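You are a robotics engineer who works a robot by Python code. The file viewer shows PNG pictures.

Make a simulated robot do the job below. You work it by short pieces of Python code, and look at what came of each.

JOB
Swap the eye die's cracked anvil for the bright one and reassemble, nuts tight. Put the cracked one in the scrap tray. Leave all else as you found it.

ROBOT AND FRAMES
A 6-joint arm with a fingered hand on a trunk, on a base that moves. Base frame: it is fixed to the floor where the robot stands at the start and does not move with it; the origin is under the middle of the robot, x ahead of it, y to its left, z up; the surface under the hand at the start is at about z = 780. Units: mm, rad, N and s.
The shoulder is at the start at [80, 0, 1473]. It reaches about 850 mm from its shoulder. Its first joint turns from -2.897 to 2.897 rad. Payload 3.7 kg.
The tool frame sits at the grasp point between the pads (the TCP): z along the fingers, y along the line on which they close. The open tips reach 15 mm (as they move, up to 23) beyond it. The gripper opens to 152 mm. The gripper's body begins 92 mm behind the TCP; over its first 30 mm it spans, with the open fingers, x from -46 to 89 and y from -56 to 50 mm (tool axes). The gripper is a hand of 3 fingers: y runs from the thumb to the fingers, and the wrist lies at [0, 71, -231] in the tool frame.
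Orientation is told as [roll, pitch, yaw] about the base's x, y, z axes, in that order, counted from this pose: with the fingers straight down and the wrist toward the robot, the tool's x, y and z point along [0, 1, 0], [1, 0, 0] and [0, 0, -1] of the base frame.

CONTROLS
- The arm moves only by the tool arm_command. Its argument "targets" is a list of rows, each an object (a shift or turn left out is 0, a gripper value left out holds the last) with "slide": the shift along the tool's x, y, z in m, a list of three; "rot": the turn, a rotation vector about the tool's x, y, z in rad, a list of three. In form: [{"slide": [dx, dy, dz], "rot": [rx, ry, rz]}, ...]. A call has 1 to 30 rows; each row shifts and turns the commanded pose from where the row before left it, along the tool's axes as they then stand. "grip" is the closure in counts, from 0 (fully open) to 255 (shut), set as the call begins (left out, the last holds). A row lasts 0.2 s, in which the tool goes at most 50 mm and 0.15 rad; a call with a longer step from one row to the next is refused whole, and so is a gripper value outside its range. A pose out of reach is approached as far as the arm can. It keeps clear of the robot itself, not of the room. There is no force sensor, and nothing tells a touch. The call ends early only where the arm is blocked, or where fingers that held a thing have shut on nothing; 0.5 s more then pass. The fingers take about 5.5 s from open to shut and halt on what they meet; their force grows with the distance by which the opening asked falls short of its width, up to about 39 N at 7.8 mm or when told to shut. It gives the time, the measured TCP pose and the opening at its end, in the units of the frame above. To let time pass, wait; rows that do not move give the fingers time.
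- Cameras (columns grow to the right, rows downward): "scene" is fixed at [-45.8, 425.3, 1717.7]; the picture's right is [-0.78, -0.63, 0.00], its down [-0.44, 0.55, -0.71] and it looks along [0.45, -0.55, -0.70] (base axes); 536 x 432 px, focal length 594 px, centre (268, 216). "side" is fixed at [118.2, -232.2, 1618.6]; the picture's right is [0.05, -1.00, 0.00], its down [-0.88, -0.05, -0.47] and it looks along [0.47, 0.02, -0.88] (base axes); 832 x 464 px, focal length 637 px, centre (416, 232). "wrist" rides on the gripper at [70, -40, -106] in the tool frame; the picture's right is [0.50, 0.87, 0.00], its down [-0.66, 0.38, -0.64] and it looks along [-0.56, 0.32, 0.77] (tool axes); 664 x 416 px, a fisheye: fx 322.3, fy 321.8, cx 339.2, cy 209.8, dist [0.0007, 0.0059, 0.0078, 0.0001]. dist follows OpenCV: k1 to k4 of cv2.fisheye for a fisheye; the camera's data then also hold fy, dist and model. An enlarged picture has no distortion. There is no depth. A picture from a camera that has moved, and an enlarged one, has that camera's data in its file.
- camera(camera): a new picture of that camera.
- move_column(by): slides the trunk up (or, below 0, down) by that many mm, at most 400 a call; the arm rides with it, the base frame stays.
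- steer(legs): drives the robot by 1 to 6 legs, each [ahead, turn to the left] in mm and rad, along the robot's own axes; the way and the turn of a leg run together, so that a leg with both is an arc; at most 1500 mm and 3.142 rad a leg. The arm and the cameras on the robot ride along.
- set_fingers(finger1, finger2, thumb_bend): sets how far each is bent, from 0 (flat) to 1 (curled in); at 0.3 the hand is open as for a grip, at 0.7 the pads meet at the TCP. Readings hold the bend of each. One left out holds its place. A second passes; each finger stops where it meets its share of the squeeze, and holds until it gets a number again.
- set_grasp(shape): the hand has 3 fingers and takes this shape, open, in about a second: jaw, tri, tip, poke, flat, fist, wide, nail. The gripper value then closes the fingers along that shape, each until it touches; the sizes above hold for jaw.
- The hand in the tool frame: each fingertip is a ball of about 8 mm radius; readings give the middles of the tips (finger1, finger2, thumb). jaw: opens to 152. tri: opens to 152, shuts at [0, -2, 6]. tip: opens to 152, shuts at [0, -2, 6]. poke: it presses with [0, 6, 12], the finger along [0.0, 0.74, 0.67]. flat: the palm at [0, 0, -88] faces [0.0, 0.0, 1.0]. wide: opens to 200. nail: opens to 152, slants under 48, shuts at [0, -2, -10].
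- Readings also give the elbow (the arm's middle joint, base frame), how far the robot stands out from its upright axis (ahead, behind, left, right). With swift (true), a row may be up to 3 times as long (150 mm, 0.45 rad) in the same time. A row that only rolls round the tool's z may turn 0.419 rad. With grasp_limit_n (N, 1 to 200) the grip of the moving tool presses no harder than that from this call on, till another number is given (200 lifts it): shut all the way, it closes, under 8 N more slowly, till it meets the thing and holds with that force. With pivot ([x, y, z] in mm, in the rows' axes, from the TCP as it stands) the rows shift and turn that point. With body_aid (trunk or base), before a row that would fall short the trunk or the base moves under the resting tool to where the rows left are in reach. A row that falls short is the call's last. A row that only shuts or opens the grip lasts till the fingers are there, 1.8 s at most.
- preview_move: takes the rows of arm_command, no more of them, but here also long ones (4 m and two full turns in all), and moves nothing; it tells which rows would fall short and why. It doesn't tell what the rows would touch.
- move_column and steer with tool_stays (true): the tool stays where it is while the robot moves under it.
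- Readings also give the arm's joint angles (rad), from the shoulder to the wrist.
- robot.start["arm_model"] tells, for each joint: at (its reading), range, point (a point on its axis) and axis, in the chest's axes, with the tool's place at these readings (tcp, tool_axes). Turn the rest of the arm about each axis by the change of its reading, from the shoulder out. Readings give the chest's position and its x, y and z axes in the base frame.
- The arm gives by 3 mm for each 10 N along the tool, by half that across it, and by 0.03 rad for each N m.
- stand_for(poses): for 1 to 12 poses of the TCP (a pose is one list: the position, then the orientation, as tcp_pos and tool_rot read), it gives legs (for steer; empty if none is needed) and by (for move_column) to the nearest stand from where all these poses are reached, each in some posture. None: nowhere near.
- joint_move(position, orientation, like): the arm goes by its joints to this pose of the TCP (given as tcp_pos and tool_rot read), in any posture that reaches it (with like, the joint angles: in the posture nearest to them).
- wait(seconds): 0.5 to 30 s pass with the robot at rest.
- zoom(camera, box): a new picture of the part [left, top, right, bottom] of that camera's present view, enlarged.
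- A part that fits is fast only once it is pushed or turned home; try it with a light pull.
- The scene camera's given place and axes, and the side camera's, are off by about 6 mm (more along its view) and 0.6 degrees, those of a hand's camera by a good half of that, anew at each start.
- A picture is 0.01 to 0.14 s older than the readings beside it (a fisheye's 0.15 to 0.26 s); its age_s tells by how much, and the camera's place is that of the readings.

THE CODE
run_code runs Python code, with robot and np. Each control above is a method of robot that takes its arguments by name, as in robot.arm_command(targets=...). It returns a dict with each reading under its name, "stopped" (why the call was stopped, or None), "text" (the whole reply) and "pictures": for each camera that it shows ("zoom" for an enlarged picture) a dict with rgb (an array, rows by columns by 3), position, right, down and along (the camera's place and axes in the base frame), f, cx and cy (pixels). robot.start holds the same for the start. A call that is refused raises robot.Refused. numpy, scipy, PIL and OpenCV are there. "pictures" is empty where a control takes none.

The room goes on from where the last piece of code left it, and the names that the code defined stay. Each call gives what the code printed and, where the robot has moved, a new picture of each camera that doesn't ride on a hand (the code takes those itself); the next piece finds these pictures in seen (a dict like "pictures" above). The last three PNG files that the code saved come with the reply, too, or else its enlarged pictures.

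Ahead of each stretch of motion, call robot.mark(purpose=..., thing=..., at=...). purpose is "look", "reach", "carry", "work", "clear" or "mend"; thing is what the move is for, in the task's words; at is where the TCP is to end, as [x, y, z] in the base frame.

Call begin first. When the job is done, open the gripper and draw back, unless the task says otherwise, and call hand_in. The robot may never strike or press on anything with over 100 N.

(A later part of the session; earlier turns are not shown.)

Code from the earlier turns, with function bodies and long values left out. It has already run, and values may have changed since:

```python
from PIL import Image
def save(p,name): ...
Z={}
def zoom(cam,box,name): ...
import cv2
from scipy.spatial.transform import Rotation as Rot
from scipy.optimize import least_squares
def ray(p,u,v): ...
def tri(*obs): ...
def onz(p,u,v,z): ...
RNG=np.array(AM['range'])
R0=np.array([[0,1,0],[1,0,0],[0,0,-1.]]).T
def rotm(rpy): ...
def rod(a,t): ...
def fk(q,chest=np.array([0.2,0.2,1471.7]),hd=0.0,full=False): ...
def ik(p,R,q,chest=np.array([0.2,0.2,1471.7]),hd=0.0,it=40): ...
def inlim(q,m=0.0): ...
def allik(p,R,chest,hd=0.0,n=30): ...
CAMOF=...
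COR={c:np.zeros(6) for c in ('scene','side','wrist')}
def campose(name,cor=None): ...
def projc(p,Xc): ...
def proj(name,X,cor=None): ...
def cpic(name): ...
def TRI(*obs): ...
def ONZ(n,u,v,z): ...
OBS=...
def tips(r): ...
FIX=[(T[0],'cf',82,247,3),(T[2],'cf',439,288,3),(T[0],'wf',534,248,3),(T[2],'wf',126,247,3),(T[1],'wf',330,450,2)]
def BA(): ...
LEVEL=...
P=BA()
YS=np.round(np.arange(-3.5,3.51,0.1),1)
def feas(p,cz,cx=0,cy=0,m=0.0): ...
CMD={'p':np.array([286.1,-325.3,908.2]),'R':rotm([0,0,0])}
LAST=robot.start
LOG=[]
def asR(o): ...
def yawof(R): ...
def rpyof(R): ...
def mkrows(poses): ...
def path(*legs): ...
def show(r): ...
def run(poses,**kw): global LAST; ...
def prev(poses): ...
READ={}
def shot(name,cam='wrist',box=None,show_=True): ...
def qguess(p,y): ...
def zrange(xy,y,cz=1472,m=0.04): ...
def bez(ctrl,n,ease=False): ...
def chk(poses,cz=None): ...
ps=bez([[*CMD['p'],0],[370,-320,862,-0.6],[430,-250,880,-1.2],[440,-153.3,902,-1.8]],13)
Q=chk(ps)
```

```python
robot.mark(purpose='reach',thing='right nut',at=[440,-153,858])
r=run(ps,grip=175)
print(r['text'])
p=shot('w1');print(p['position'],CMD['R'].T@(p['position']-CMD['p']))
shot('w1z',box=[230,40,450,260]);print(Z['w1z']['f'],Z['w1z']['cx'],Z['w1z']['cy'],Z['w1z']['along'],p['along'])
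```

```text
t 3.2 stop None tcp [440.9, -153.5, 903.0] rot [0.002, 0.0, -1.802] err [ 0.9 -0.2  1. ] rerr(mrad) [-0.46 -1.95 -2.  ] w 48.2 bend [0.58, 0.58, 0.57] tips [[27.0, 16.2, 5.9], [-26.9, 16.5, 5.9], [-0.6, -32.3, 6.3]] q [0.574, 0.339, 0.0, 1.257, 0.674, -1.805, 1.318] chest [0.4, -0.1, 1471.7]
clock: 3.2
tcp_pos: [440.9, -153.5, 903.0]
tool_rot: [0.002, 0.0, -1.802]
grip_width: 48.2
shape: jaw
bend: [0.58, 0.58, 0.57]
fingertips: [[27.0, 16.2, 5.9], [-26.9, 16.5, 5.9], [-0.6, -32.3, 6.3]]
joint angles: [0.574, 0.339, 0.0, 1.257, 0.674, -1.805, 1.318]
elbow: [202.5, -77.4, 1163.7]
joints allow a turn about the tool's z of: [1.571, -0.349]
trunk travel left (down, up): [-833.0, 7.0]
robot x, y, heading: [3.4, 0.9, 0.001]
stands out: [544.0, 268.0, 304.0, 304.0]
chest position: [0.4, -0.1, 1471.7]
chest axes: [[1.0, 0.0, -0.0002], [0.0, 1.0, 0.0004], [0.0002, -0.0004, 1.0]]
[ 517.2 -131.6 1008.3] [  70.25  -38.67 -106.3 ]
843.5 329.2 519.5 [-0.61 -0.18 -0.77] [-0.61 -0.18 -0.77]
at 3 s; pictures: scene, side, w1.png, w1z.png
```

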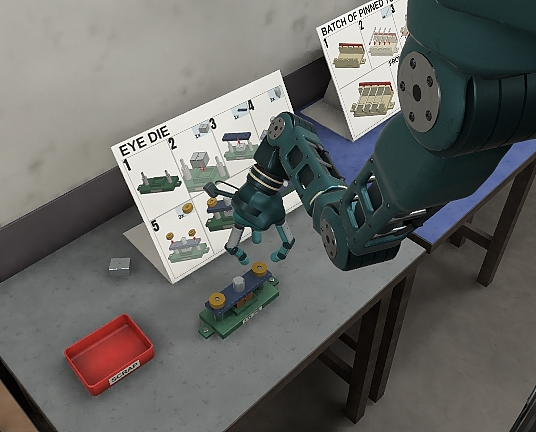

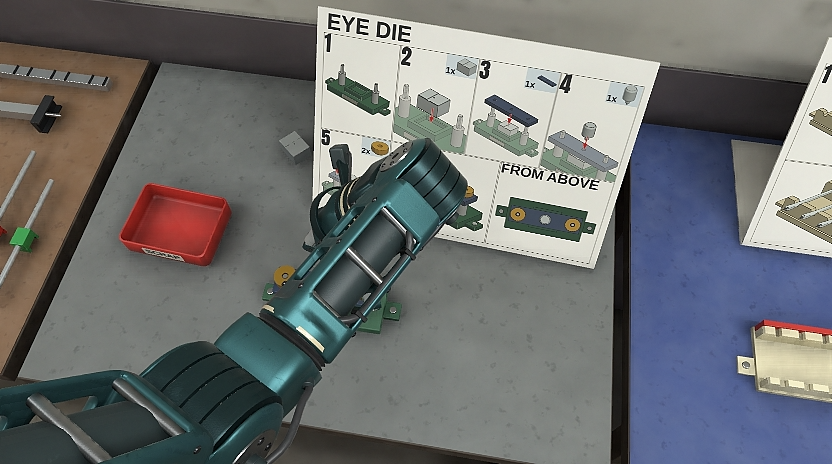

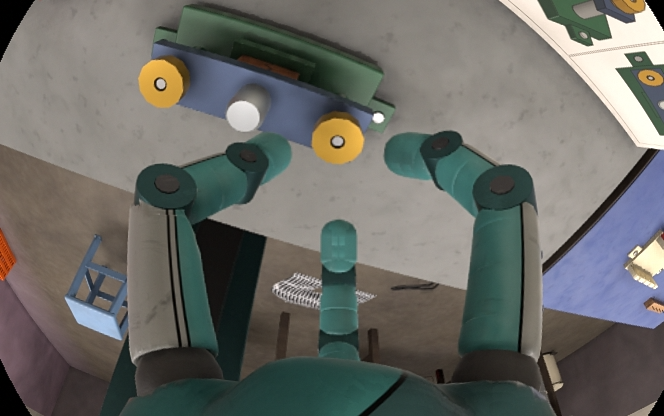

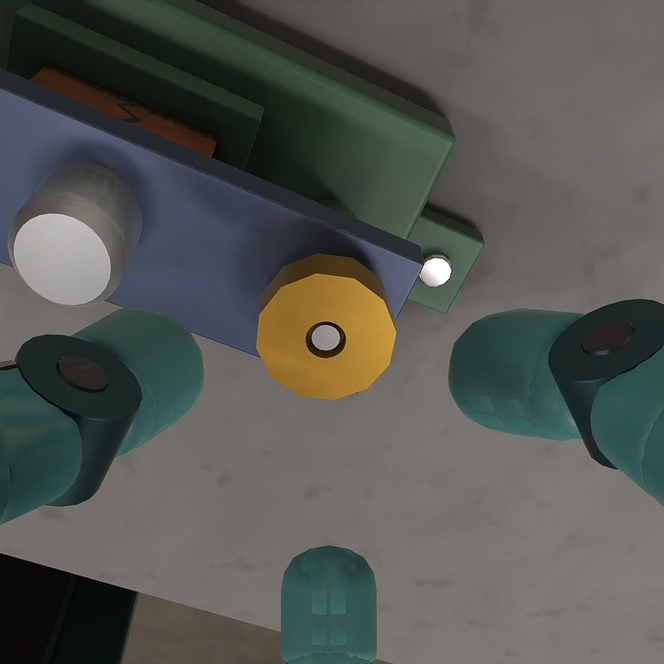

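```python
shot('c1',cam='scene',box=[200,215,310,305])
shot('w1y',box=[120,0,300,160])
shot('w1x',box=[290,60,410,180])
print(proj('c1',tips(LAST)),proj('w1z',tips(LAST)))
for k in ('nutR','punch','plBR','screwR','baseBR'): print(k,proj('w1z',P[k]))
```

```text
[[278.41 115.28]
 [362.65 194.8 ]
 [221.08 212.64]] [[509.13 371.23]
 [334.63 587.98]
 [146.21 368.33]]
nutR [[327.59 324.94]]
punch [[ 55.28 242.02]]
plBR [[428.17 250.7 ]]
screwR [[439.41 263.17]]
baseBR [[460.21 123.31]]
at 3 s; pictures: c1.png, w1y.png, w1x.png
```

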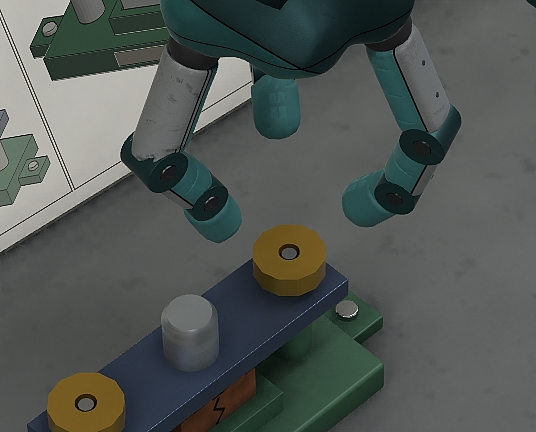

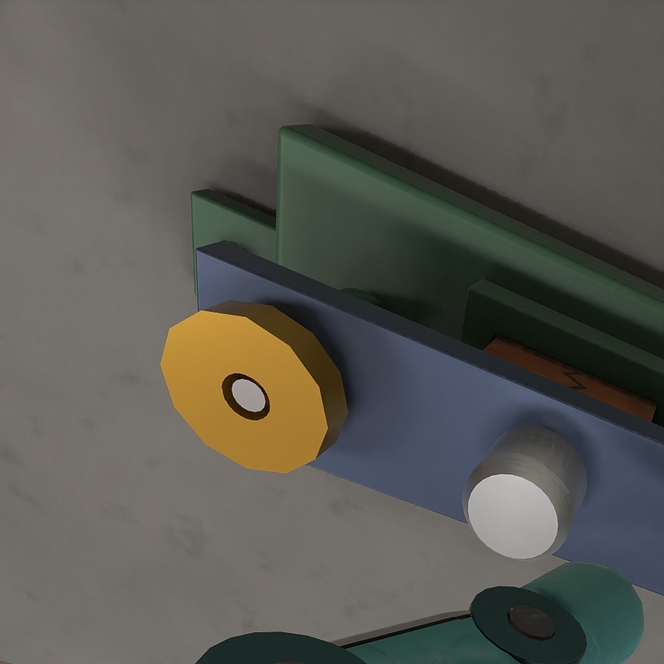

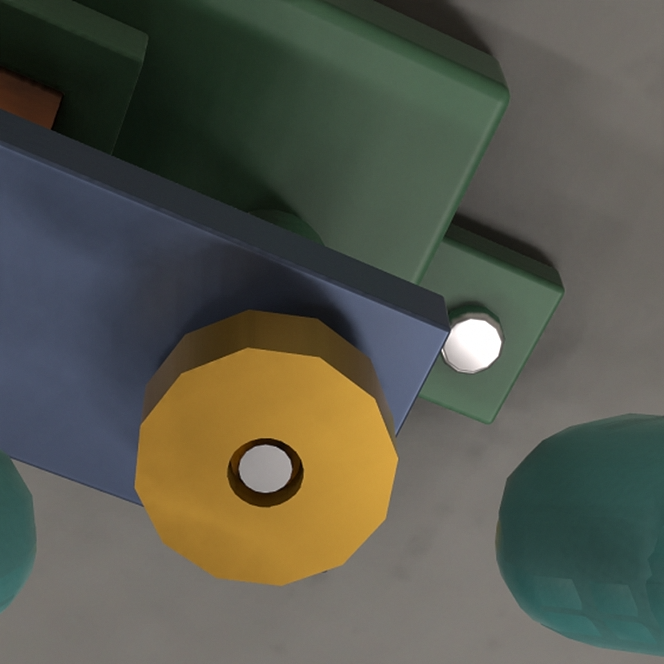

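```python
OBS+=[('nutR','w1z',326,339),('punch','w1z',62,259),('plBR','w1z',423,264),('screwR','w1z',436,271),('baseBR','w1z',454,138),('nutL','w1y',246,396),('plBL','w1y',197,250),('nutR','c1',289,252),('nutL','c1',86,402),('punch','c1',189,313)]
T=tips(LAST)
FIX+=[(T[0],'c1',277,116,2),(T[1],'c1',366,202,3),(T[2],'c1',219,219,3),(T[0],'w1z',516,373,5),(T[2],'w1z',137,373,5),(T[1],'w1z',329,595,4)]
P=BA()
def totool(name,X):
    p,R,r=READ[name];return (X-np.array(r['tcp_pos']))@rotm(r['tool_rot'])
def onplane(name,u,v,p0,n):
    o,d=ray(cpic(name),u,v);return o+d*((p0-o)@n)/(d@n)
Rt=rotm(LAST['tool_rot']);pt=np.array(LAST['tcp_pos'])
for nm,im,uv,off in (('DIP','w1z',(82,372),10),('DIPe1','w1z',(17,355),10),('DIPe2','w1z',(142,398),10),('DIPe3','w1z',(70,335),10),('PIP','w1',(167,184),11),('tipend','w1z',(204,372),0)):
    print(nm,totool(im,onplane(im,*uv,pt+Rt[:,0]*off,Rt[:,0])))
for uv in [(248,348),(319,357),(375,398),(398,459),(386,520),(343,566),(279,586),(210,578),(156,539),(135,481),(142,419),(184,371)]:
    d=ONZ('w1x',*uv,P['nutR'][2])-P['nutR'];print(round(np.hypot(*d[:2]),2),round(np.degrees(np.arctan2(d[1],d[0]))%30,1),end=' | ')
print()
A=ONZ('w1x',248,348,P['nutR'][2])
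for h in (10,11,12,13): print(h,proj('w1x',A-[0,0,h]))
for h in (8,9,10,11): print(h,proj('w1x',P['plBR']-[0,0,h]))
```

```text
cost 37.615543509595504 81
scene [ 0.34 -5.23 10.4 ] [ 0.59  0.22 -0.15]
side [ 0.8   1.87 14.32] [-0.35  0.02  0.13]
wrist [-0.31 -0.12 -5.  ] [-0.18 -0.25  0.04]
anA [698.46   7.88 801.67] [1.36 0.97 1.51]
anB [717.89 -13.85 801.67] [1.39 0.98 1.52]
anC [688.87 -40.68 801.66] [1.28 0.9  1.52]
anD [669.17 -18.54 801.66] [1.25 0.89 1.51]
anDb [669.93 -18.32 778.04] [1.35 0.9  1.71]
anhole [693.75 -16.07 801.04] [1.42 0.94 1.7 ]
baseBR [ 469.69 -177.22  792.94] [0.4  0.37 0.74]
baseFL [418.36 -23.36 792.97] [0.67 0.63 0.74]
baseFR [ 401.12 -169.14  792.99] [0.64 0.51 0.75]
nutL [450.21 -47.25 852.29] [0.5  0.52 0.59]
nutR [ 438.51 -153.44  852.31] [0.36 0.34 0.58]
plBL [469.05 -33.63 837.05] [0.53 0.58 0.62]
plBR [ 453.87 -170.93  837.03] [0.37 0.34 0.62]
plFL [434.37 -29.59 837.05] [0.61 0.6  0.61]
plFR [ 419.54 -167.22  837.11] [0.46 0.38 0.63]
punch [ 444.44 -100.21  860.29] [0.42 0.41 0.65]
screwL [453.8  -14.42 790.03] [0.72 0.65 0.8 ]
screwR [ 435.   -186.02  790.01] [0.44 0.39 0.79]
sockFL [425.06 -70.29 806.15] [0.6  0.54 0.81]
sockFR [ 419.11 -125.12  806.17] [0.52 0.45 0.8 ]
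tabBL [465.83  -6.29 786.37] [0.83 0.68 1.27]
tabFL [443.    -3.82 787.15] [0.8  0.67 1.24]
DIP [ 10.   -41.07 -16.79]
DIPe1 [ 10.   -48.58 -19.21]
DIPe2 [ 10.   -33.14 -16.53]
DIPe3 [ 10.   -44.25 -10.13]
PIP [ 11.   -58.43 -45.98]
tipend [ -0.   -23.72  12.87]
14.56 23.8 | 14.58 23.7 | 14.7 23.2 | 14.71 22.5 | 14.95 22.4 | 15.09 22.7 | 14.97 22.2 | 15.31 21.0 | 15.31 20.7 | 14.72 21.1 | 14.89 21.4 | 14.71 22.8 | 
10 [[249.25 309.9 ]]
11 [[249.37 306.27]]
12 [[249.49 302.67]]
13 [[249.61 299.1 ]]
8 [[444.89 303.13]]
9 [[444.21 299.78]]
10 [[443.53 296.46]]
11 [[442.86 293.16]]
at 3 s; pictures: none, as the robot has not moved
```

```python
ps=path(([438.5,-153.4,874],-3.02,10));chk(ps)
r=run(ps,grip=192)
p=shot('w2',show_=False);print(p['position'],CMD['R'].T@(p['position']-CMD['p']))
shot('w2x',box=[280,90,400,210]);shot('w2z',box=[230,50,450,290])
shot('c2',cam='scene',box=[200,225,310,315])
print(proj('c2',tips(LAST)),proj('w2z',tips(LAST)))
for k in ('nutR','nutL','punch','plBR','plFR','screwR','baseBR','baseFR'): print(k,proj('w2z',P[k]),proj('w2x',P[k]))
```

```text
######### end [ 0.51  0.1   0.    1.49  0.46 -1.04  2.38] min q4 1.29 min q6 -1.73 max|q7| 2.38 maxstep 3.1 mm 0.136 rad
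t 5.4 stop None tcp [437.3, -152.9, 876.6] rot [-0.003, 0.001, -3.02] err [-1.2  0.5  2.6] rerr(mrad) [ 3.1  -0.63  0.  ] w 38.1 bend [0.6, 0.6, 0.6] tips [[23.3, 13.5, 5.5], [-22.9, 12.8, 6.3], [-0.1, -26.2, 6.2]] q [0.513, 0.098, 0.0, 1.491, 0.459, -1.044, 2.388] chest [0.2, 0.5, 1471.7]
[ 486.2 -218.5  979.6] [  70.41  -39.45 -105.6 ]
[[350.8  152.28]
 [286.39 228.14]
 [234.66 150.62]] [[474.88 339.96]
 [331.76 508.61]
 [196.78 340.43]]
nutR [[330.33 341.46]] [[329.04 431.13]]
nutL [[ 46.32 599.1 ]] [[-267.49  972.29]]
punch [[161.73 513.92]] [[-25.1  793.37]]
plBR [[320.92 192.83]] [[309.27 118.94]]
plFR [[443.45 303.11]] [[566.64 350.58]]
screwR [[427.14 108.16]] [[532.39 -58.89]]
baseBR [[282.21  47.2 ]] [[ 227.98 -186.94]]
baseFR [[484.03 248.57]] [[651.89 236.02]]
at 5 s; pictures: scene, side, w2x.png, w2z.png, c2.png
```

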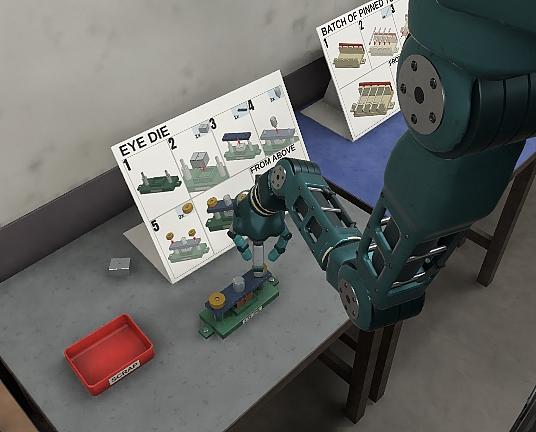

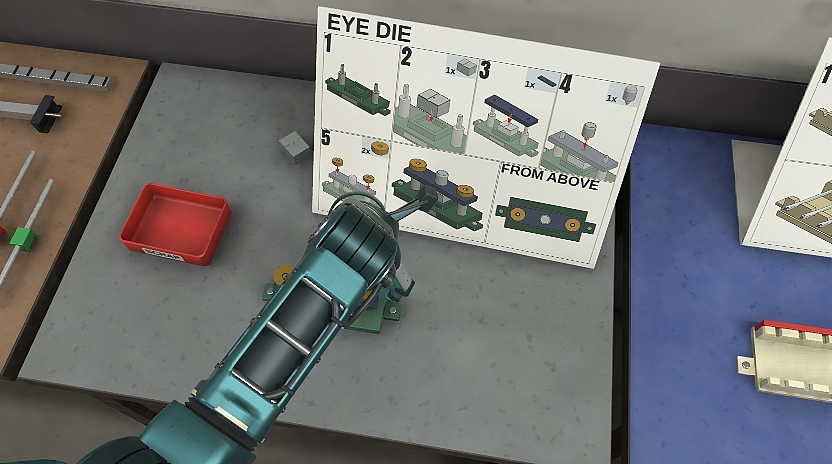

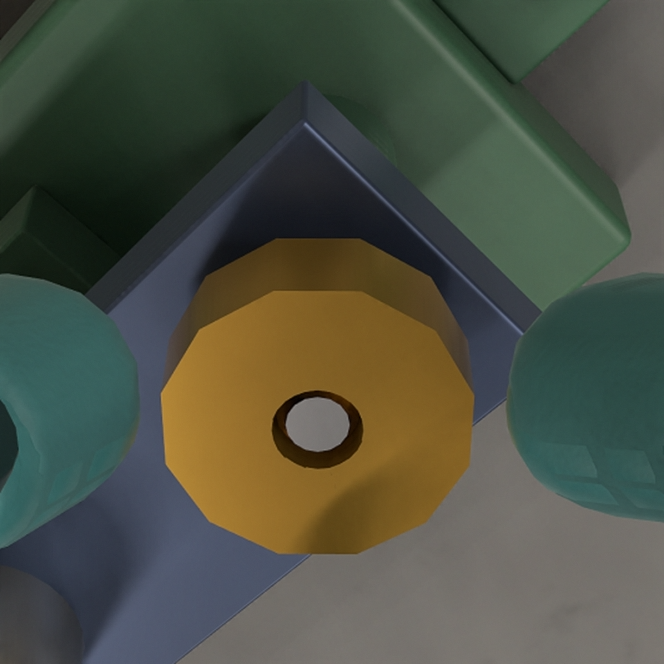

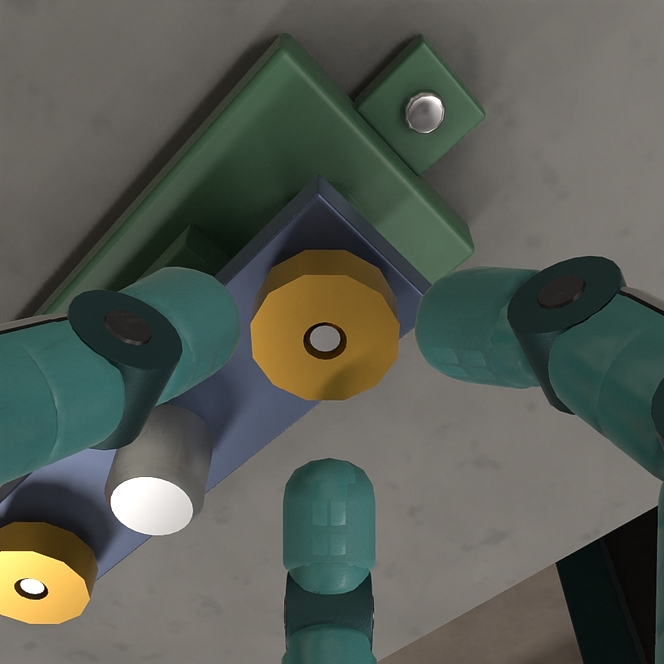

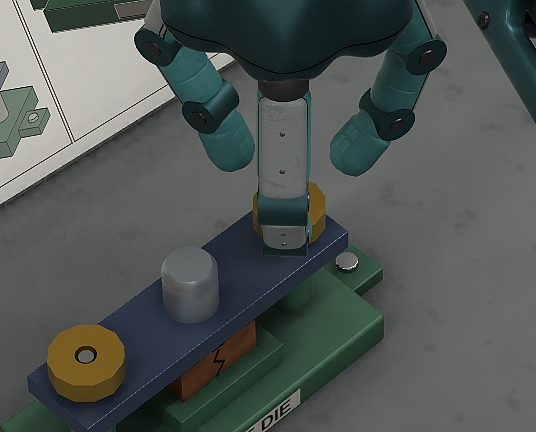

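```python
OBS+=[('nutR','w2z',325,340.5),('punch','w2z',152,505.5),('plBR','w2z',319.5,195),('screwR','w2z',425,113),('baseBR','w2z',284,52),('nutL','w2z',31,587),('baseFR','w2z',474,250)]
POSEOF={'w':0,'w0':0,'wf':0,'w1':1,'w1z':1,'w1y':1,'w1x':1,'w2':2,'w2z':2,'w2x':2}
def BA(verbose=True,fs=3):
    names=sorted({o[0] for o in OBS});X0=[TRI(*[o[1:4] for o in OBS if o[0]==n])[0] for n in names];ix={n:i for i,n in enumerate(names)}
    npo=max(POSEOF.values())+1;N=18+6*npo
    def un(x): return {'scene':x[:6],'side':x[6:12],'wrist':x[12:18]},x[18:N].reshape(-1,6),x[N:].reshape(-1,3)
    ims={o[1] for o in OBS}|{o[1] for o in FIX}
    def f(x):
        cor,pe,X=un(x);r=[]
        for c,s in (('scene',1),('side',1),('wrist',.55)): r+=list(cor[c]/(s*np.array([3.5,3.5,7,.007,.007,.007])))
        r+=list((pe/np.array([.3,.3,.3,.0015,.0015,.0015])).ravel())
        P={n:campose(n,{**cor,'wrist':cor['wrist']+pe[POSEOF[n]]} if n in POSEOF else cor) for n in ims}
        for k,n,u,v in OBS: r+=list((projc(Z[n],((X[ix[k]]-P[n][0])@P[n][1])[None])[0]-[u,v])/(2.5 if k[:4] in('base','sock') else 1.0))
        for Xk,n,u,v,s in FIX: r+=list((projc(Z[n],((Xk-P[n][0])@P[n][1])[None])[0]-[u,v])/s/fs)
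        for g in LEVEL:
            for a in g[1:]: r.append((X[ix[a],2]-X[ix[g[0]],2])/0.2)
        return np.array(r)
    s=least_squares(f,np.r_[COR['scene'],COR['side'],COR['wrist'],np.zeros(6*npo),np.ravel(X0)],x_scale='jac')
    cor,pe,X=un(s.x);COR.update({k:v.copy() for k,v in cor.items()})
    sa=np.sqrt(np.diag(np.linalg.inv(s.jac.T@s.jac)));sg=sa[N:].reshape(-1,3)
    print('cost',s.cost,len(s.fun)-len(s.x),'wrist sig',sa[12:15])
    for c in COR: print(c,COR[c][:3],np.degrees(COR[c][3:]))
    print(pe*[1,1,1,1e3,1e3,1e3])
    if verbose:
        for n in names: print(n,X[ix[n]],sg[ix[n]])
    return {n:X[ix[n]] for n in names}
P=BA()
for c,R,r in LOG:
    p,Rr=fk(r['joint angles'],np.array([0,0,0]));Cx=np.array(r['chest axes']).T;print(Cx@p+r['chest position']-c)
```

```text
cost 90.60527748523205 95 wrist sig [0.64 0.87 1.04]
scene [-2.16 -4.88  8.4 ] [0.59 0.37 0.18]
side [ 0.33  1.95 11.93] [-0.36  0.08  0.49]
wrist [ 0.26 -0.74 -6.62] [-0.56 -0.24 -0.26]
[[-0.08  0.04  0.28 -0.34 -1.5   0.46]
 [-0.2  -0.31 -0.16 -0.57 -3.45  5.56]
 [ 0.29  0.25 -0.16 -0.56  4.33 -6.71]]
anA [699.83   7.07 801.97] [1.5  1.16 1.93]
anB [719.15 -14.82 801.97] [1.55 1.14 1.94]
anC [689.88 -41.53 801.96] [1.41 1.03 1.93]
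anD [670.29 -19.22 801.95] [1.36 1.04 1.93]
anDb [671.05 -18.96 778.29] [1.42 1.05 2.02]
anhole [694.95 -16.9  801.34] [1.49 1.09 2.  ]
baseBR [ 468.94 -176.91  792.97] [0.53 0.51 1.49]
baseFL [418.96 -22.45 792.95] [0.85 0.91 1.48]
baseFR [ 401.25 -168.41  792.93] [0.67 0.59 1.49]
nutL [451.09 -46.53 852.26] [0.55 0.68 1.27]
nutR [ 438.23 -153.13  852.29] [0.39 0.42 1.26]
plBL [469.65 -32.96 837.31] [0.6  0.74 1.3 ]
plBR [ 453.4  -170.77  837.21] [0.39 0.4  1.29]
plFL [434.93 -28.89 837.24] [0.62 0.75 1.29]
plFR [ 419.13 -166.82  837.27] [0.45 0.41 1.29]
punch [444.76 -99.72 860.06] [0.46 0.53 1.26]
screwL [454.43 -13.73 790.33] [0.72 0.81 1.42]
screwR [ 434.29 -185.62  790.28] [0.41 0.38 1.41]
sockFL [425.63 -69.55 805.46] [0.82 0.79 1.6 ]
sockFR [ 419.23 -124.61  805.46] [0.74 0.64 1.59]
tabBL [466.59  -5.64 786.53] [0.79 0.84 1.59]
tabFL [443.73  -3.02 787.3 ] [0.77 0.84 1.57]
[0.93 0.16 0.38]
[-0.1   1.15  0.68]
at 5 s; pictures: none, as the robot has not moved
```

```python
NR=np.array([438.3,-153.3]);NL=np.array([450.9,-46.7])
r=run(path(([*NR,854.7],-3.02,7)))
r=run([(CMD['p'],CMD['R'])],grip=255,grasp_limit_n=25)
shot('w3x',box=[280,120,400,240]);shot('w3z',box=[230,60,450,300])
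shot('c3',cam='scene',box=[215,230,305,302])
```

```text
t 6.4 stop None tcp [437.0, -153.3, 857.9] rot [-0.003, 0.0, -3.015] err [-1.3  0.   3.2] rerr(mrad) [2.98 0.37 5.  ] w 38.1 bend [0.6, 0.6, 0.6] tips [[23.3, 13.5, 5.5], [-22.9, 12.8, 6.3], [-0.1, -26.2, 6.2]] q [0.515, 0.105, 0.0, 1.407, 0.482, -0.979, 2.34] chest [0.2, 0.3, 1471.7]
t 7.6 stop None tcp [438.3, -151.8, 856.1] rot [-0.003, 0.0, -3.015] err [0.  1.5 1.4] rerr(mrad) [2.98 0.37 5.  ] w 26.2 bend [0.65, 0.64, 0.62] tips [[16.1, 8.9, 6.2], [-17.2, 10.1, 6.0], [-0.2, -22.6, 5.8]] q [0.515, 0.105, 0.0, 1.407, 0.482, -0.977, 2.339] chest [0.6, 0.3, 1471.7]
at 8 s; pictures: scene, side, w3x.png, w3z.png, c3.png
```

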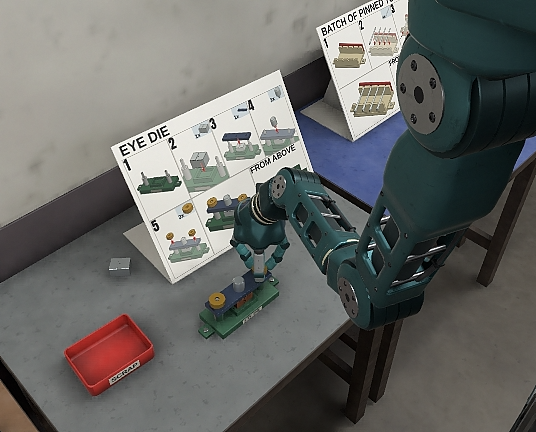

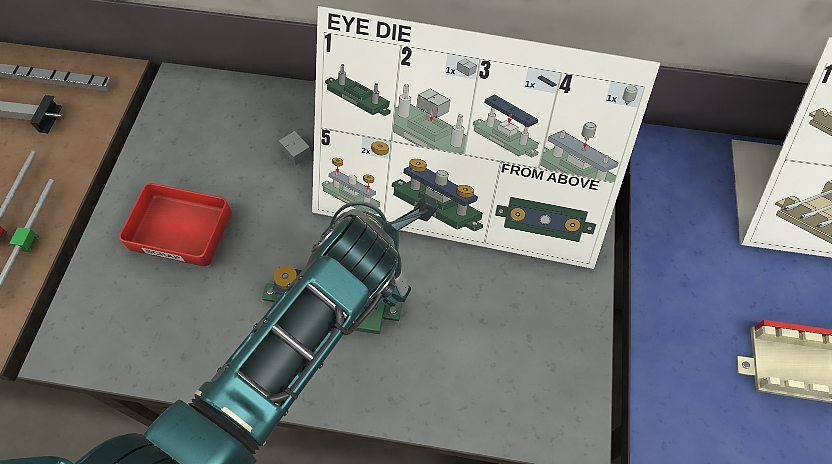

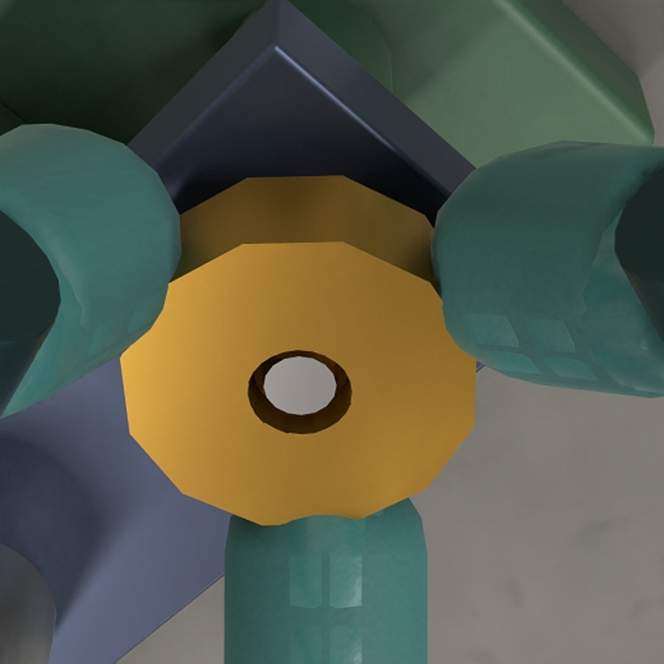

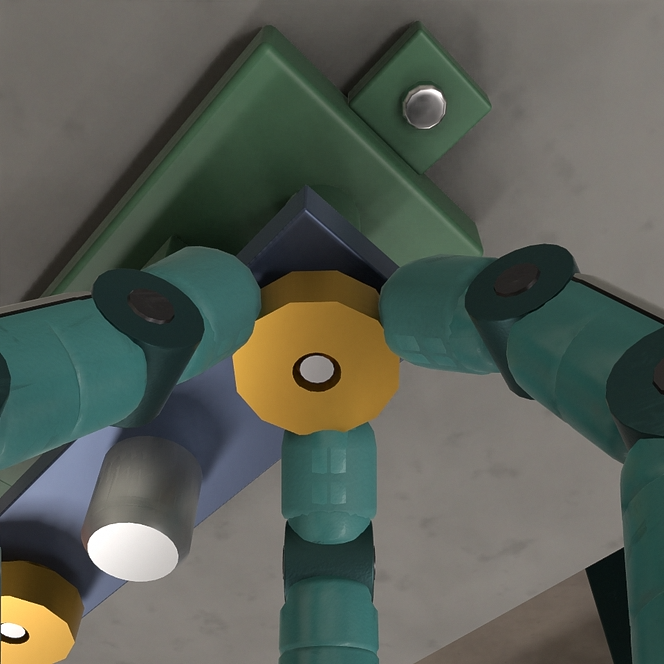

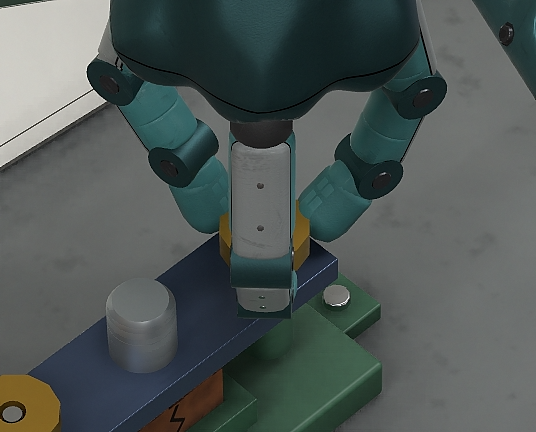

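```python
p=Z['w3z'];print(p['position'],CMD['R'].T@(p['position']-CMD['p']))
Rn=np.array([[0.5,0.866,0],[-0.6634,0.383,-0.6428],[-0.5567,0.3214,0.766]]).T
def camtcp(name):
    p=Z[name];R=np.array([p['right'],p['down'],p['along']],float).T@Rn.T;U,_,Vt=np.linalg.svd(R);R=U@Vt
    return np.array(p['position'])-R@np.array([69.7,-40.2,-106.]),R
for n in ('w','w1','w2z','w3z'):
    t,R=camtcp(n);print(n,t,1000*rpyof(R),(READ[n][0],READ[n][2]['tcp_pos'],READ[n][2]['tool_rot']) if n in READ else '')
for k in ('nutR','nutL','punch','plBR','screwR','baseBR'): print(k,proj('w3z',P[k]),proj('w3x',P[k]))
def intool(name,X):
    t,R=camtcp(name);return (X-t)@R
print(intool('w3x',ONZ('w3x',300,392,852.3)),intool('w2x',ONZ('w2x',317.5,429,852.3)),intool('w1x',ONZ('w1x',265.5,472,852.3)))
t,R=camtcp('w3z');print(proj('w3z',t+np.array(LAST['fingertips'])@R.T))
```

```text
[ 487.9 -219.3  960.5] [  71.53  -41.23 -105.8 ]
w [ 286.71 -324.34  908.44] [-0.63 -2.49  0.6 ] 
w1 [ 440.29 -154.65  902.17] [    1.76     0.29 -1803.58] (array([ 440. , -153.3,  902. ]), [440.9, -153.5, 903.0], [0.002, 0.0, -1.802])
w2z [ 437.6  -153.56  874.1 ] [   -6.03    -1.85 -3020.45] (array([ 438.5, -153.4,  874. ]), [437.3, -152.9, 876.6], [-0.003, 0.001, -3.02])
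w3z [ 439.24 -154.83  854.73] [   -2.81    -0.96 -3017.39] (array([ 438.3, -153.3,  854.7]), [438.3, -151.8, 856.1], [-0.003, 0.0, -3.015])
nutR [[330.04 381.33]] [[328.36 412.1 ]]
nutL [[ 19.14 634.15]] [[-334.39  951.01]]
punch [[143.65 555.99]] [[-68.97 784.4 ]]
plBR [[322.33 221.16]] [[311.93  70.66]]
screwR [[437.1  119.78]] [[ 556.56 -145.43]]
baseBR [[282.02  55.  ]] [[ 226.   -283.53]]
[-1.17 -2.28  2.44] [-0.18 -1.45 21.8 ] [-2.25 -0.27 49.86]
[[423.51 315.37]
 [331.93 443.32]
 [215.72 307.7 ]]
at 8 s; pictures: none, as the robot has not moved
```

```python
def roll(xy,y0,y1,z0,z1,step=0.14):
    n=int(np.ceil(abs(y1-y0)/step));p0=CMD['p'][:2].copy()
    return [(np.array([*(p0+(np.array(xy)-p0)*min(1,i/min(n,4))),z0+(z1-z0)*i/n]),rotm([0,0,y0+(y1-y0)*i/n])) for i in range(1,n+1)]
robot.mark(purpose='work',thing='right nut',at=[*NR,855])
ps=roll(NR,-3.02,-1.72,854.7,854.7,0.15);chk(ps)
r=run(ps)
shot('w4x',box=[280,120,400,240]);shot('w4z',box=[230,60,450,300])
shot('c4',cam='scene',box=[215,230,305,302])
```

```text
######### end [ 0.57  0.39  0.    0.99  0.63 -1.68  1.12] min q4 0.99 min q6 -1.68 max|q7| 2.17 maxstep 0.0 mm 0.144 rad
t 9.9 stop None tcp [438.2, -153.6, 857.0] rot [0.001, 0.002, -1.714] err [-0.1 -0.3  2.3] rerr(mrad) [ 1.83 -1.28  6.  ] w 27.3 bend [0.65, 0.65, 0.62] tips [[15.2, 8.9, 5.2], [-15.7, 8.8, 5.5], [-0.3, -21.0, 6.1]] q [0.572, 0.394, 0.0, 0.983, 0.632, -1.684, 1.115] chest [0.7, -1.2, 1473.8]
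at 10 s; pictures: scene, side, w4x.png, w4z.png, c4.png
```

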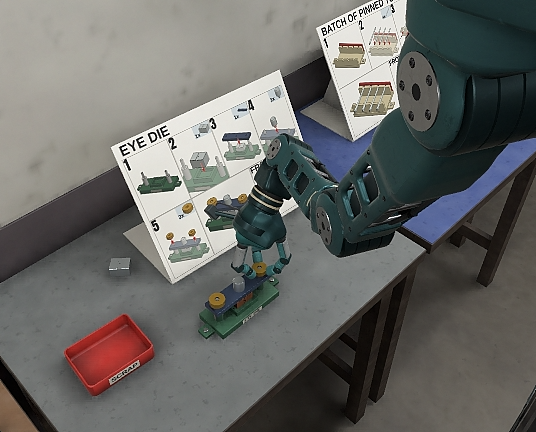

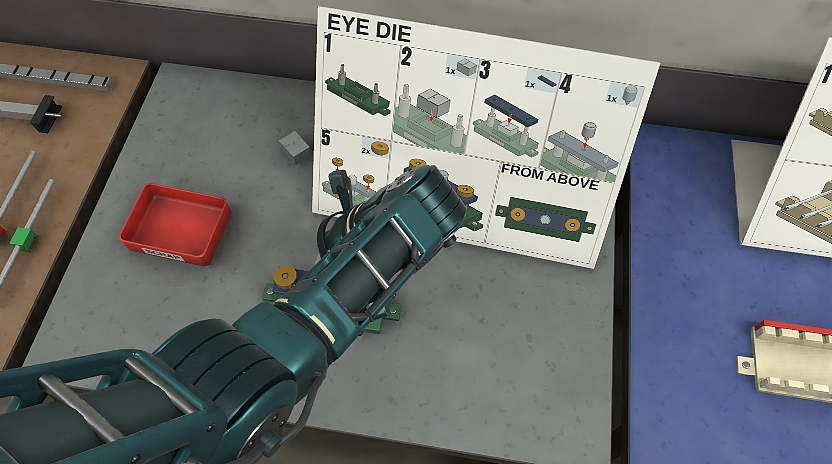

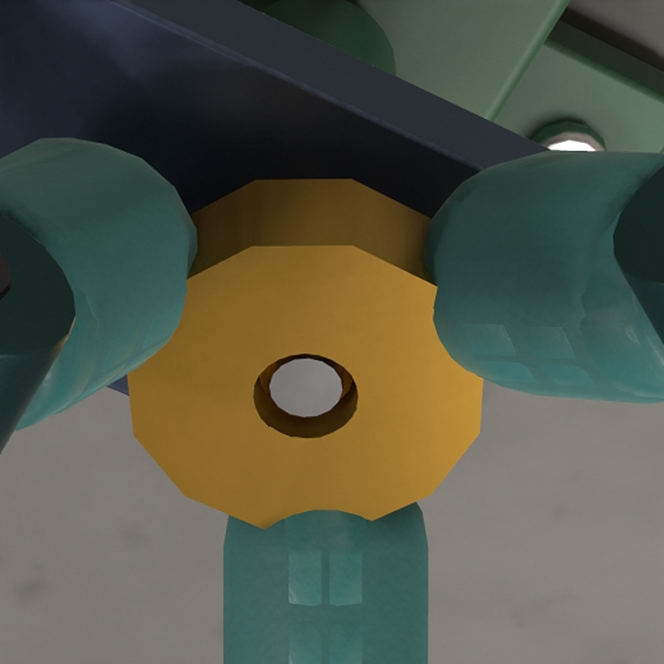

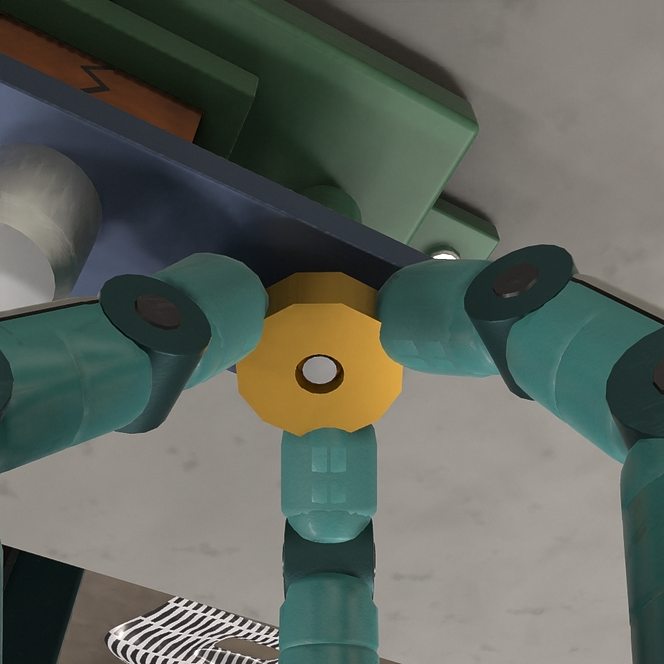

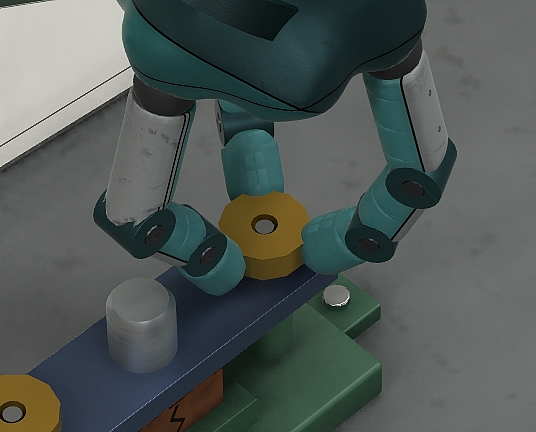

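```python
ps=roll(NR,-1.72,2.48,854.7,855.7,0.145);chk(ps);prev(ps);print(LAST['text'])
```

```text
############################# end [ 0.35  0.08  0.    1.44 -0.27 -0.86 -2.72] min q4 0.51 min q6 -1.86 max|q7| 2.72 maxstep 0.0 mm 0.145 rad
every row is in reach
fingertips at the last pose, as now bent (base frame): [[421.0, -161.0, 851.0], [441.0, -135.0, 851.0], [455.0, -166.0, 851.0]]
clock: 9.9
tcp_pos: [438.2, -153.6, 857.0]
tool_rot: [0.001, 0.002, -1.714]
grip_width: 27.3
shape: jaw
bend: [0.65, 0.65, 0.62]
fingertips: [[15.2, 8.9, 5.2], [-15.7, 8.8, 5.5], [-0.3, -21.0, 6.1]]
joint angles: [0.572, 0.394, 0.0, 0.983, 0.632, -1.684, 1.115]
elbow: [220.3, -88.2, 1171.8]
joints allow a turn about the tool's z of: [1.745, -4.363]
trunk travel left (down, up): [-833.0, 7.0]
robot x, y, heading: [3.4, 0.9, 0.001]
stands out: [540.0, 268.0, 304.0, 304.0]
chest position: [0.7, -1.2, 1473.8]
chest axes: [[1.0, 0.0, -0.0005], [0.0, 1.0, 0.0004], [0.0005, -0.0004, 1.0]]
at 10 s; pictures: scene, side
```

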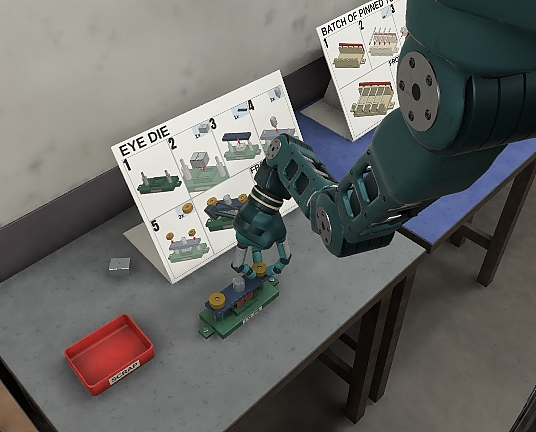

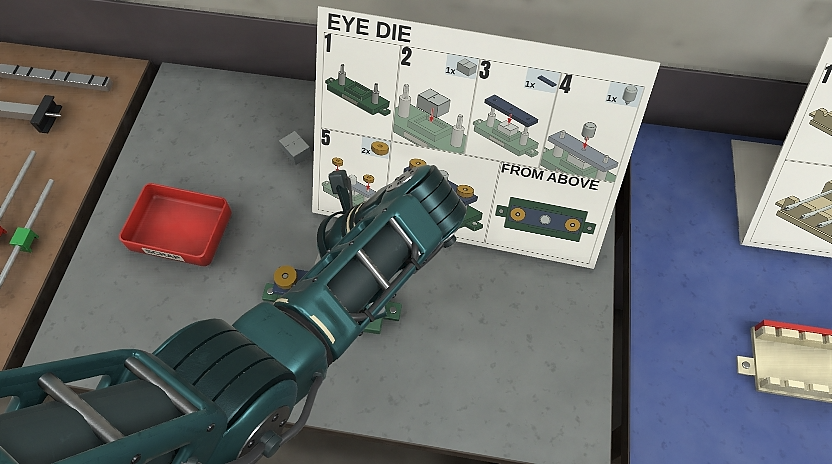

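```python
r=run(ps,grasp_limit_n=14)
shot('w5x',box=[280,120,400,240]);shot('w5z',box=[230,60,450,300])
shot('c5',cam='scene',box=[215,230,305,302])
```

```text
t 16.2 stop None tcp [437.4, -152.7, 856.3] rot [-0.001, -0.004, 2.481] err [-0.9  0.6  0.6] rerr(mrad) [3.25 2.54 1.  ] w 27.1 bend [0.65, 0.64, 0.62] tips [[15.2, 8.9, 5.2], [-16.8, 9.9, 6.1], [-0.3, -21.0, 6.1]] q [0.351, 0.08, 0.0, 1.44, -0.257, -0.867, -2.731] chest [-0.2, 1.2, 1473.0]
at 16 s; pictures: scene, side, w5x.png, w5z.png, c5.png
```

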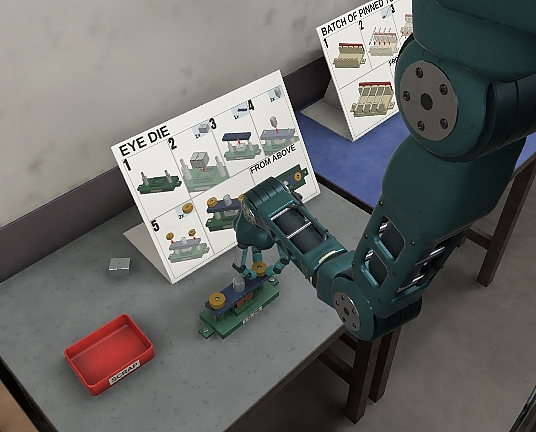

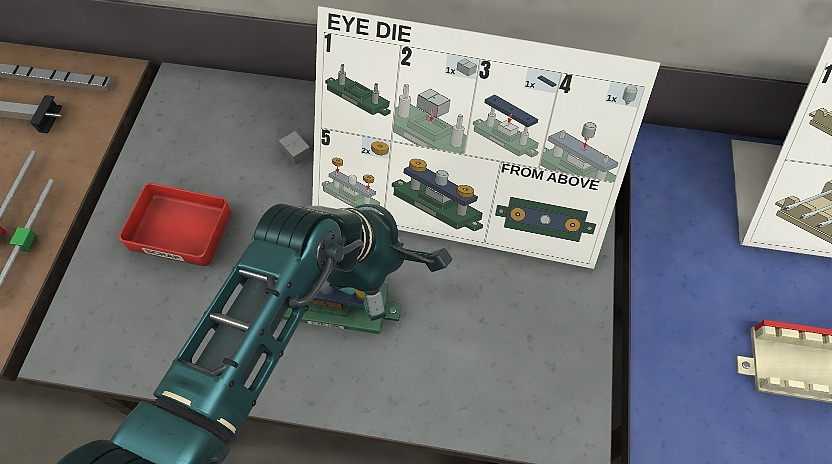

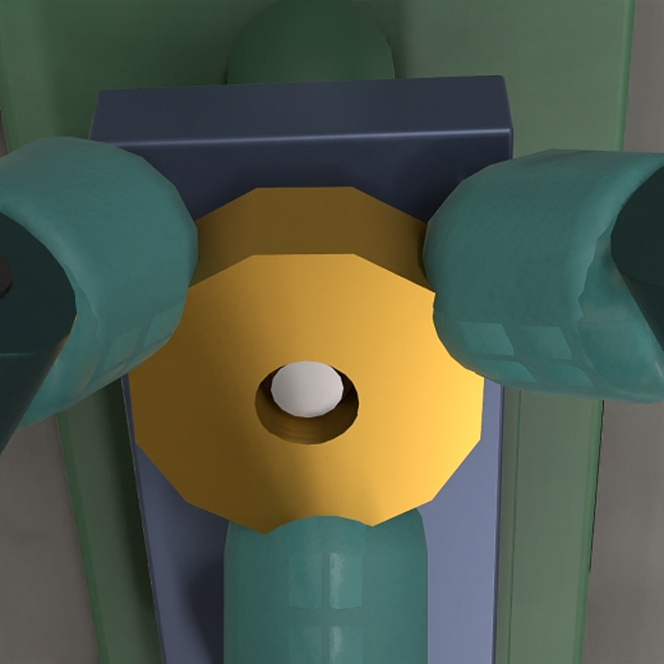

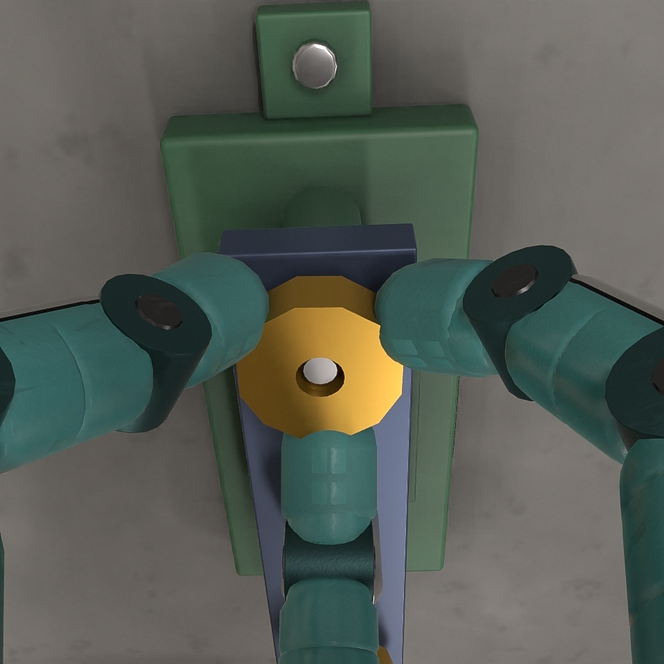

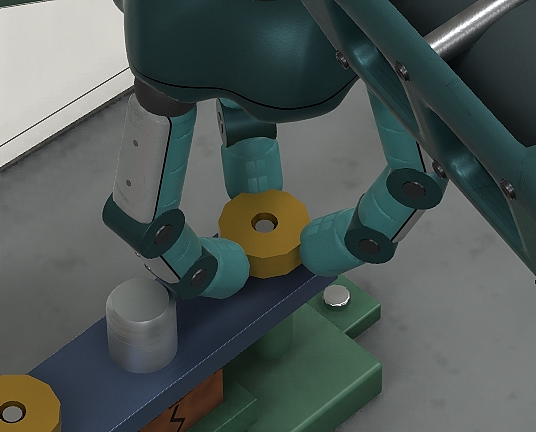

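```python
def stroke(xy,y0,y1,z1,step=0.3,zmid=None):
    """first row waits for the fingers; eased pure roll; height changes ride on the slow first and last rows"""
    s=np.sign(y1-y0);z0=CMD['p'][2];zm=(z0+z1)/2 if zmid is None else zmid
    a=y0+s*0.14;b=y1-s*0.14;n=int(np.ceil(abs(b-a)/step))
    ps=[(CMD['p'].copy(),CMD['R'].copy()),(np.array([*xy,zm]),rotm([0,0,a]))]
    ps+=[(np.array([*xy,zm]),rotm([0,0,a+(b-a)*i/n])) for i in range(1,n+1)]
    return ps+[(np.array([*xy,z1]),rotm([0,0,y1]))]
def mkrows(poses):
    p,R=CMD['p'],CMD['R'];rows=[]
    for pn,Rn_ in poses:
        s=R.T@(pn-p)/1000;r=Rot.from_matrix(R.T@Rn_).as_rotvec()
        rows.append({'slide':[float(round(v,7))+0.0 for v in s],'rot':[float(round(v,7))+0.0 for v in r]});p,R=pn,Rn_
    return rows
def sheet(names,out,h=440):
    ims=[cv2.resize(np.asarray(Z[n]['rgb']).astype(np.uint8),(int(Z[n]['rgb'].shape[1]*h/Z[n]['rgb'].shape[0]),h),interpolation=cv2.INTER_AREA) for n in names]
    Image.fromarray(np.hstack(ims)).save(out+'.png')
r=run(stroke(NR,2.48,-3.28,855.9,0.33,zmid=857.2),grip=196)
shot('w6x',box=[280,120,400,240])
r=run(stroke(NR,-3.28,2.48,857.6,0.23),grip=255,grasp_limit_n=12)
shot('w7x',box=[280,120,400,240])
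shot('c7',cam='scene',box=[215,230,305,302])
```

```text
t 21.4 stop None tcp [437.6, -153.4, 856.0] rot [-0.002, 0.002, 3.005] err [-0.7 -0.1  0.1] rerr(mrad) [ 1.71 -2.26  1.82] w 36.2 bend [0.61, 0.61, 0.6] tips [[22.4, 13.3, 5.6], [-22.5, 13.6, 6.0], [0.0, -25.3, 6.0]] q [0.466, 0.079, 0.0, 1.438, 0.281, -0.864, 2.702] chest [0.0, 0.1, 1473.2]
t 28.3 stop None tcp [437.9, -153.0, 857.7] rot [-0.001, -0.004, 2.475] err [-0.4  0.3  0.1] rerr(mrad) [ 3.25  2.53 -5.  ] w 27.6 bend [0.65, 0.64, 0.62] tips [[16.1, 8.4, 4.6], [-18.0, 10.2, 6.7], [-0.5, -21.1, 4.9]] q [0.349, 0.079, 0.0, 1.443, -0.262, -0.871, -2.721] chest [0.0, 0.4, 1473.2]
at 28 s; pictures: scene, side, w6x.png, w7x.png, c7.png
```

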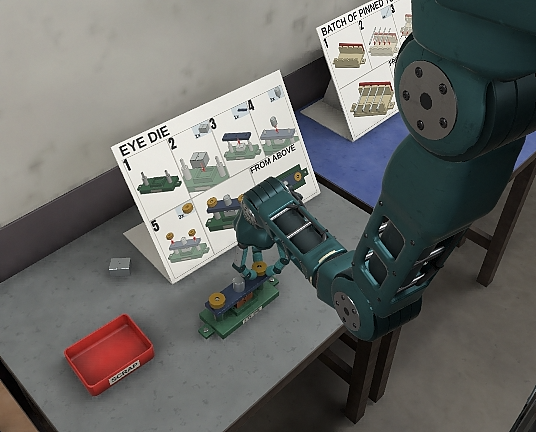

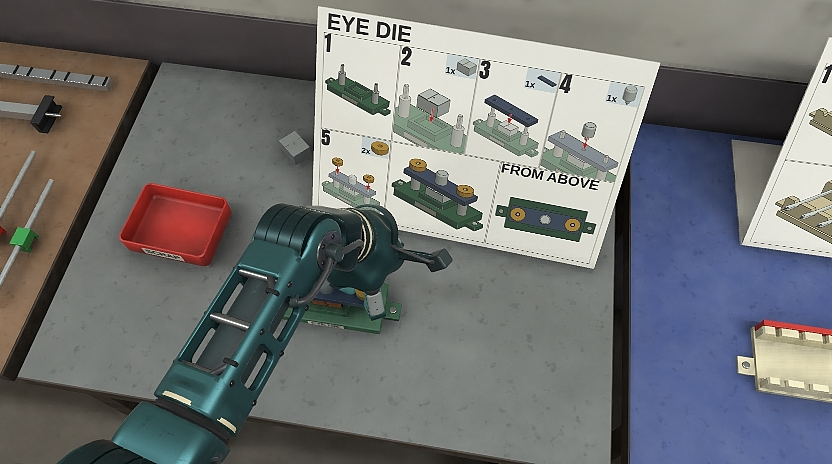

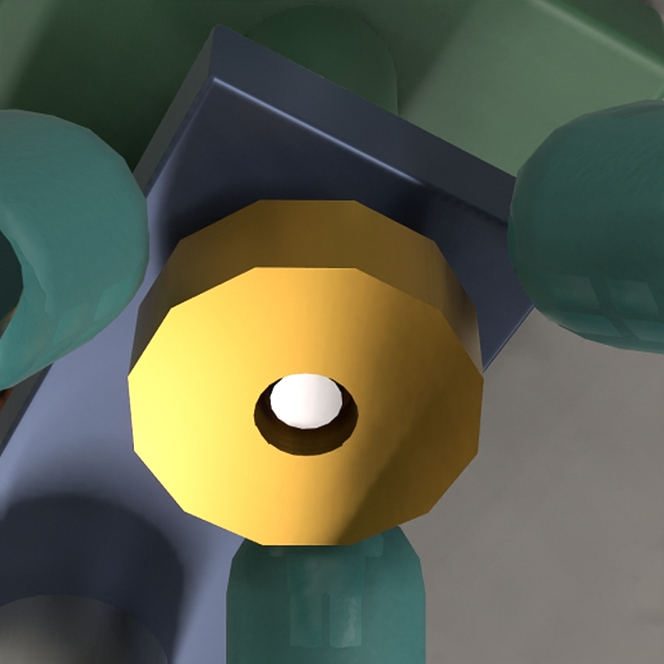

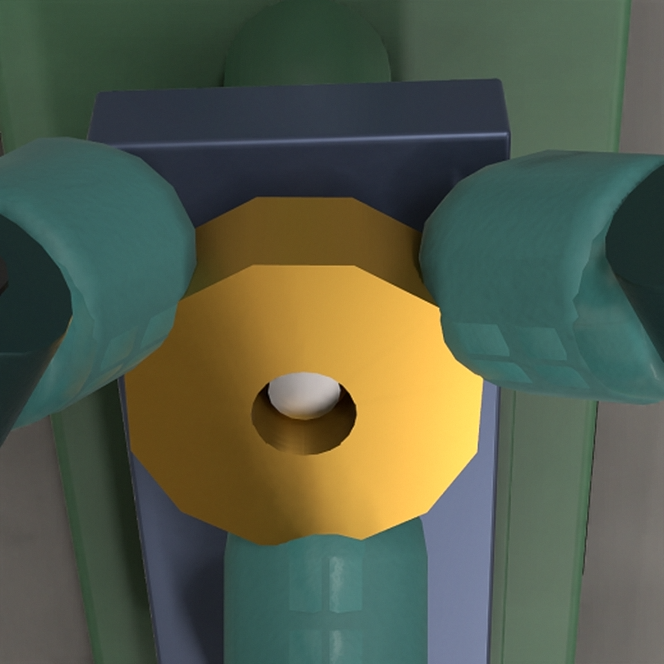

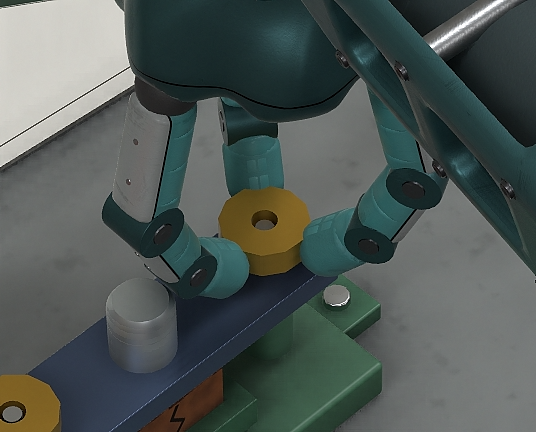

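```python
def fkr(r):
    p,Rr=fk(r['joint angles'],np.array([0,0,0]));Cx=np.array(r['chest axes']).T;return Cx@p+r['chest position'],Cx@Rr
for n in ('w1','w2z','w3z','w4x','w5x','w6x','w7x'):
    t,R=camtcp(n);c,Rc,r=READ[n];print(n,c,'cam',t-c,'tcp',r['tcp_pos']-c,'fk',fkr(r)[0]-c,1000*Rot.from_matrix(fkr(r)[1]@Rc.T).as_rotvec())
pv=robot.preview_move(targets=[{'slide':[0,0,0]}]);print({k:v for k,v in pv.items() if k!='pictures'});print(CMD['p']+np.array(LAST['fingertips'])@CMD['R'].T)
```

```text
w1 [ 440.  -153.3  902. ] cam [ 0.29 -1.35  0.17] tcp [ 0.9 -0.2  1. ] fk [0.93 0.16 0.38] [ 0.03 -4.27 -2.46]
w2z [ 438.5 -153.4  874. ] cam [-0.9  -0.16  0.1 ] tcp [-1.2  0.5  2.6] fk [-0.1   1.15  0.68] [ 3.8  -0.25 -1.39]
w3z [ 438.3 -153.3  854.7] cam [ 0.94 -1.53  0.03] tcp [0.  1.5 1.4] fk [-0.73  0.33  0.18] [0.7  0.16 3.3 ]
w4x [ 438.3 -153.3  854.7] cam [ 1.42 -1.46  0.68] tcp [-0.1 -0.3  2.3] fk [ 0.53 -1.09  1.91] [ 1.63 -2.91  5.24]
w5x [ 438.3 -153.3  855.7] cam [-0.62 -0.32 -0.28] tcp [-0.9  0.6  0.6] fk [-0.98  1.11  0.97] [3.39 2.67 0.94]
w6x [ 438.3 -153.3  855.9] cam [-0.63 -1.08 -1.5 ] tcp [-0.7 -0.1  0.1] fk [-0.63  0.18  0.33] [ 2.45 -2.84  2.39]
w7x [ 438.3 -153.3  857.6] cam [-1.57 -0.35 -1.87] tcp [-0.4  0.3  0.1] fk [-1.28  1.06 -0.56] [ 4.74  2.71 -5.62]
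{'stopped': None, 'text': 'every row is in reach\nfingertips at the last pose, as now bent (base frame): [[421.0, -161.0, 853.0], [441.0, -133.0, 852.0], [454.0, -166.0, 853.0]]', 'every row is in reach': '', 'fingertips at the last pose, as now bent (base frame)': [[421.0, -161.0, 853.0], [441.0, -133.0, 852.0], [454.0, -166.0, 853.0]]}
[[ 421.78 -160.84  853.  ]
 [ 441.31 -132.83  850.9 ]
 [ 455.26 -165.87  852.7 ]]
at 28 s; pictures: scene, side
```

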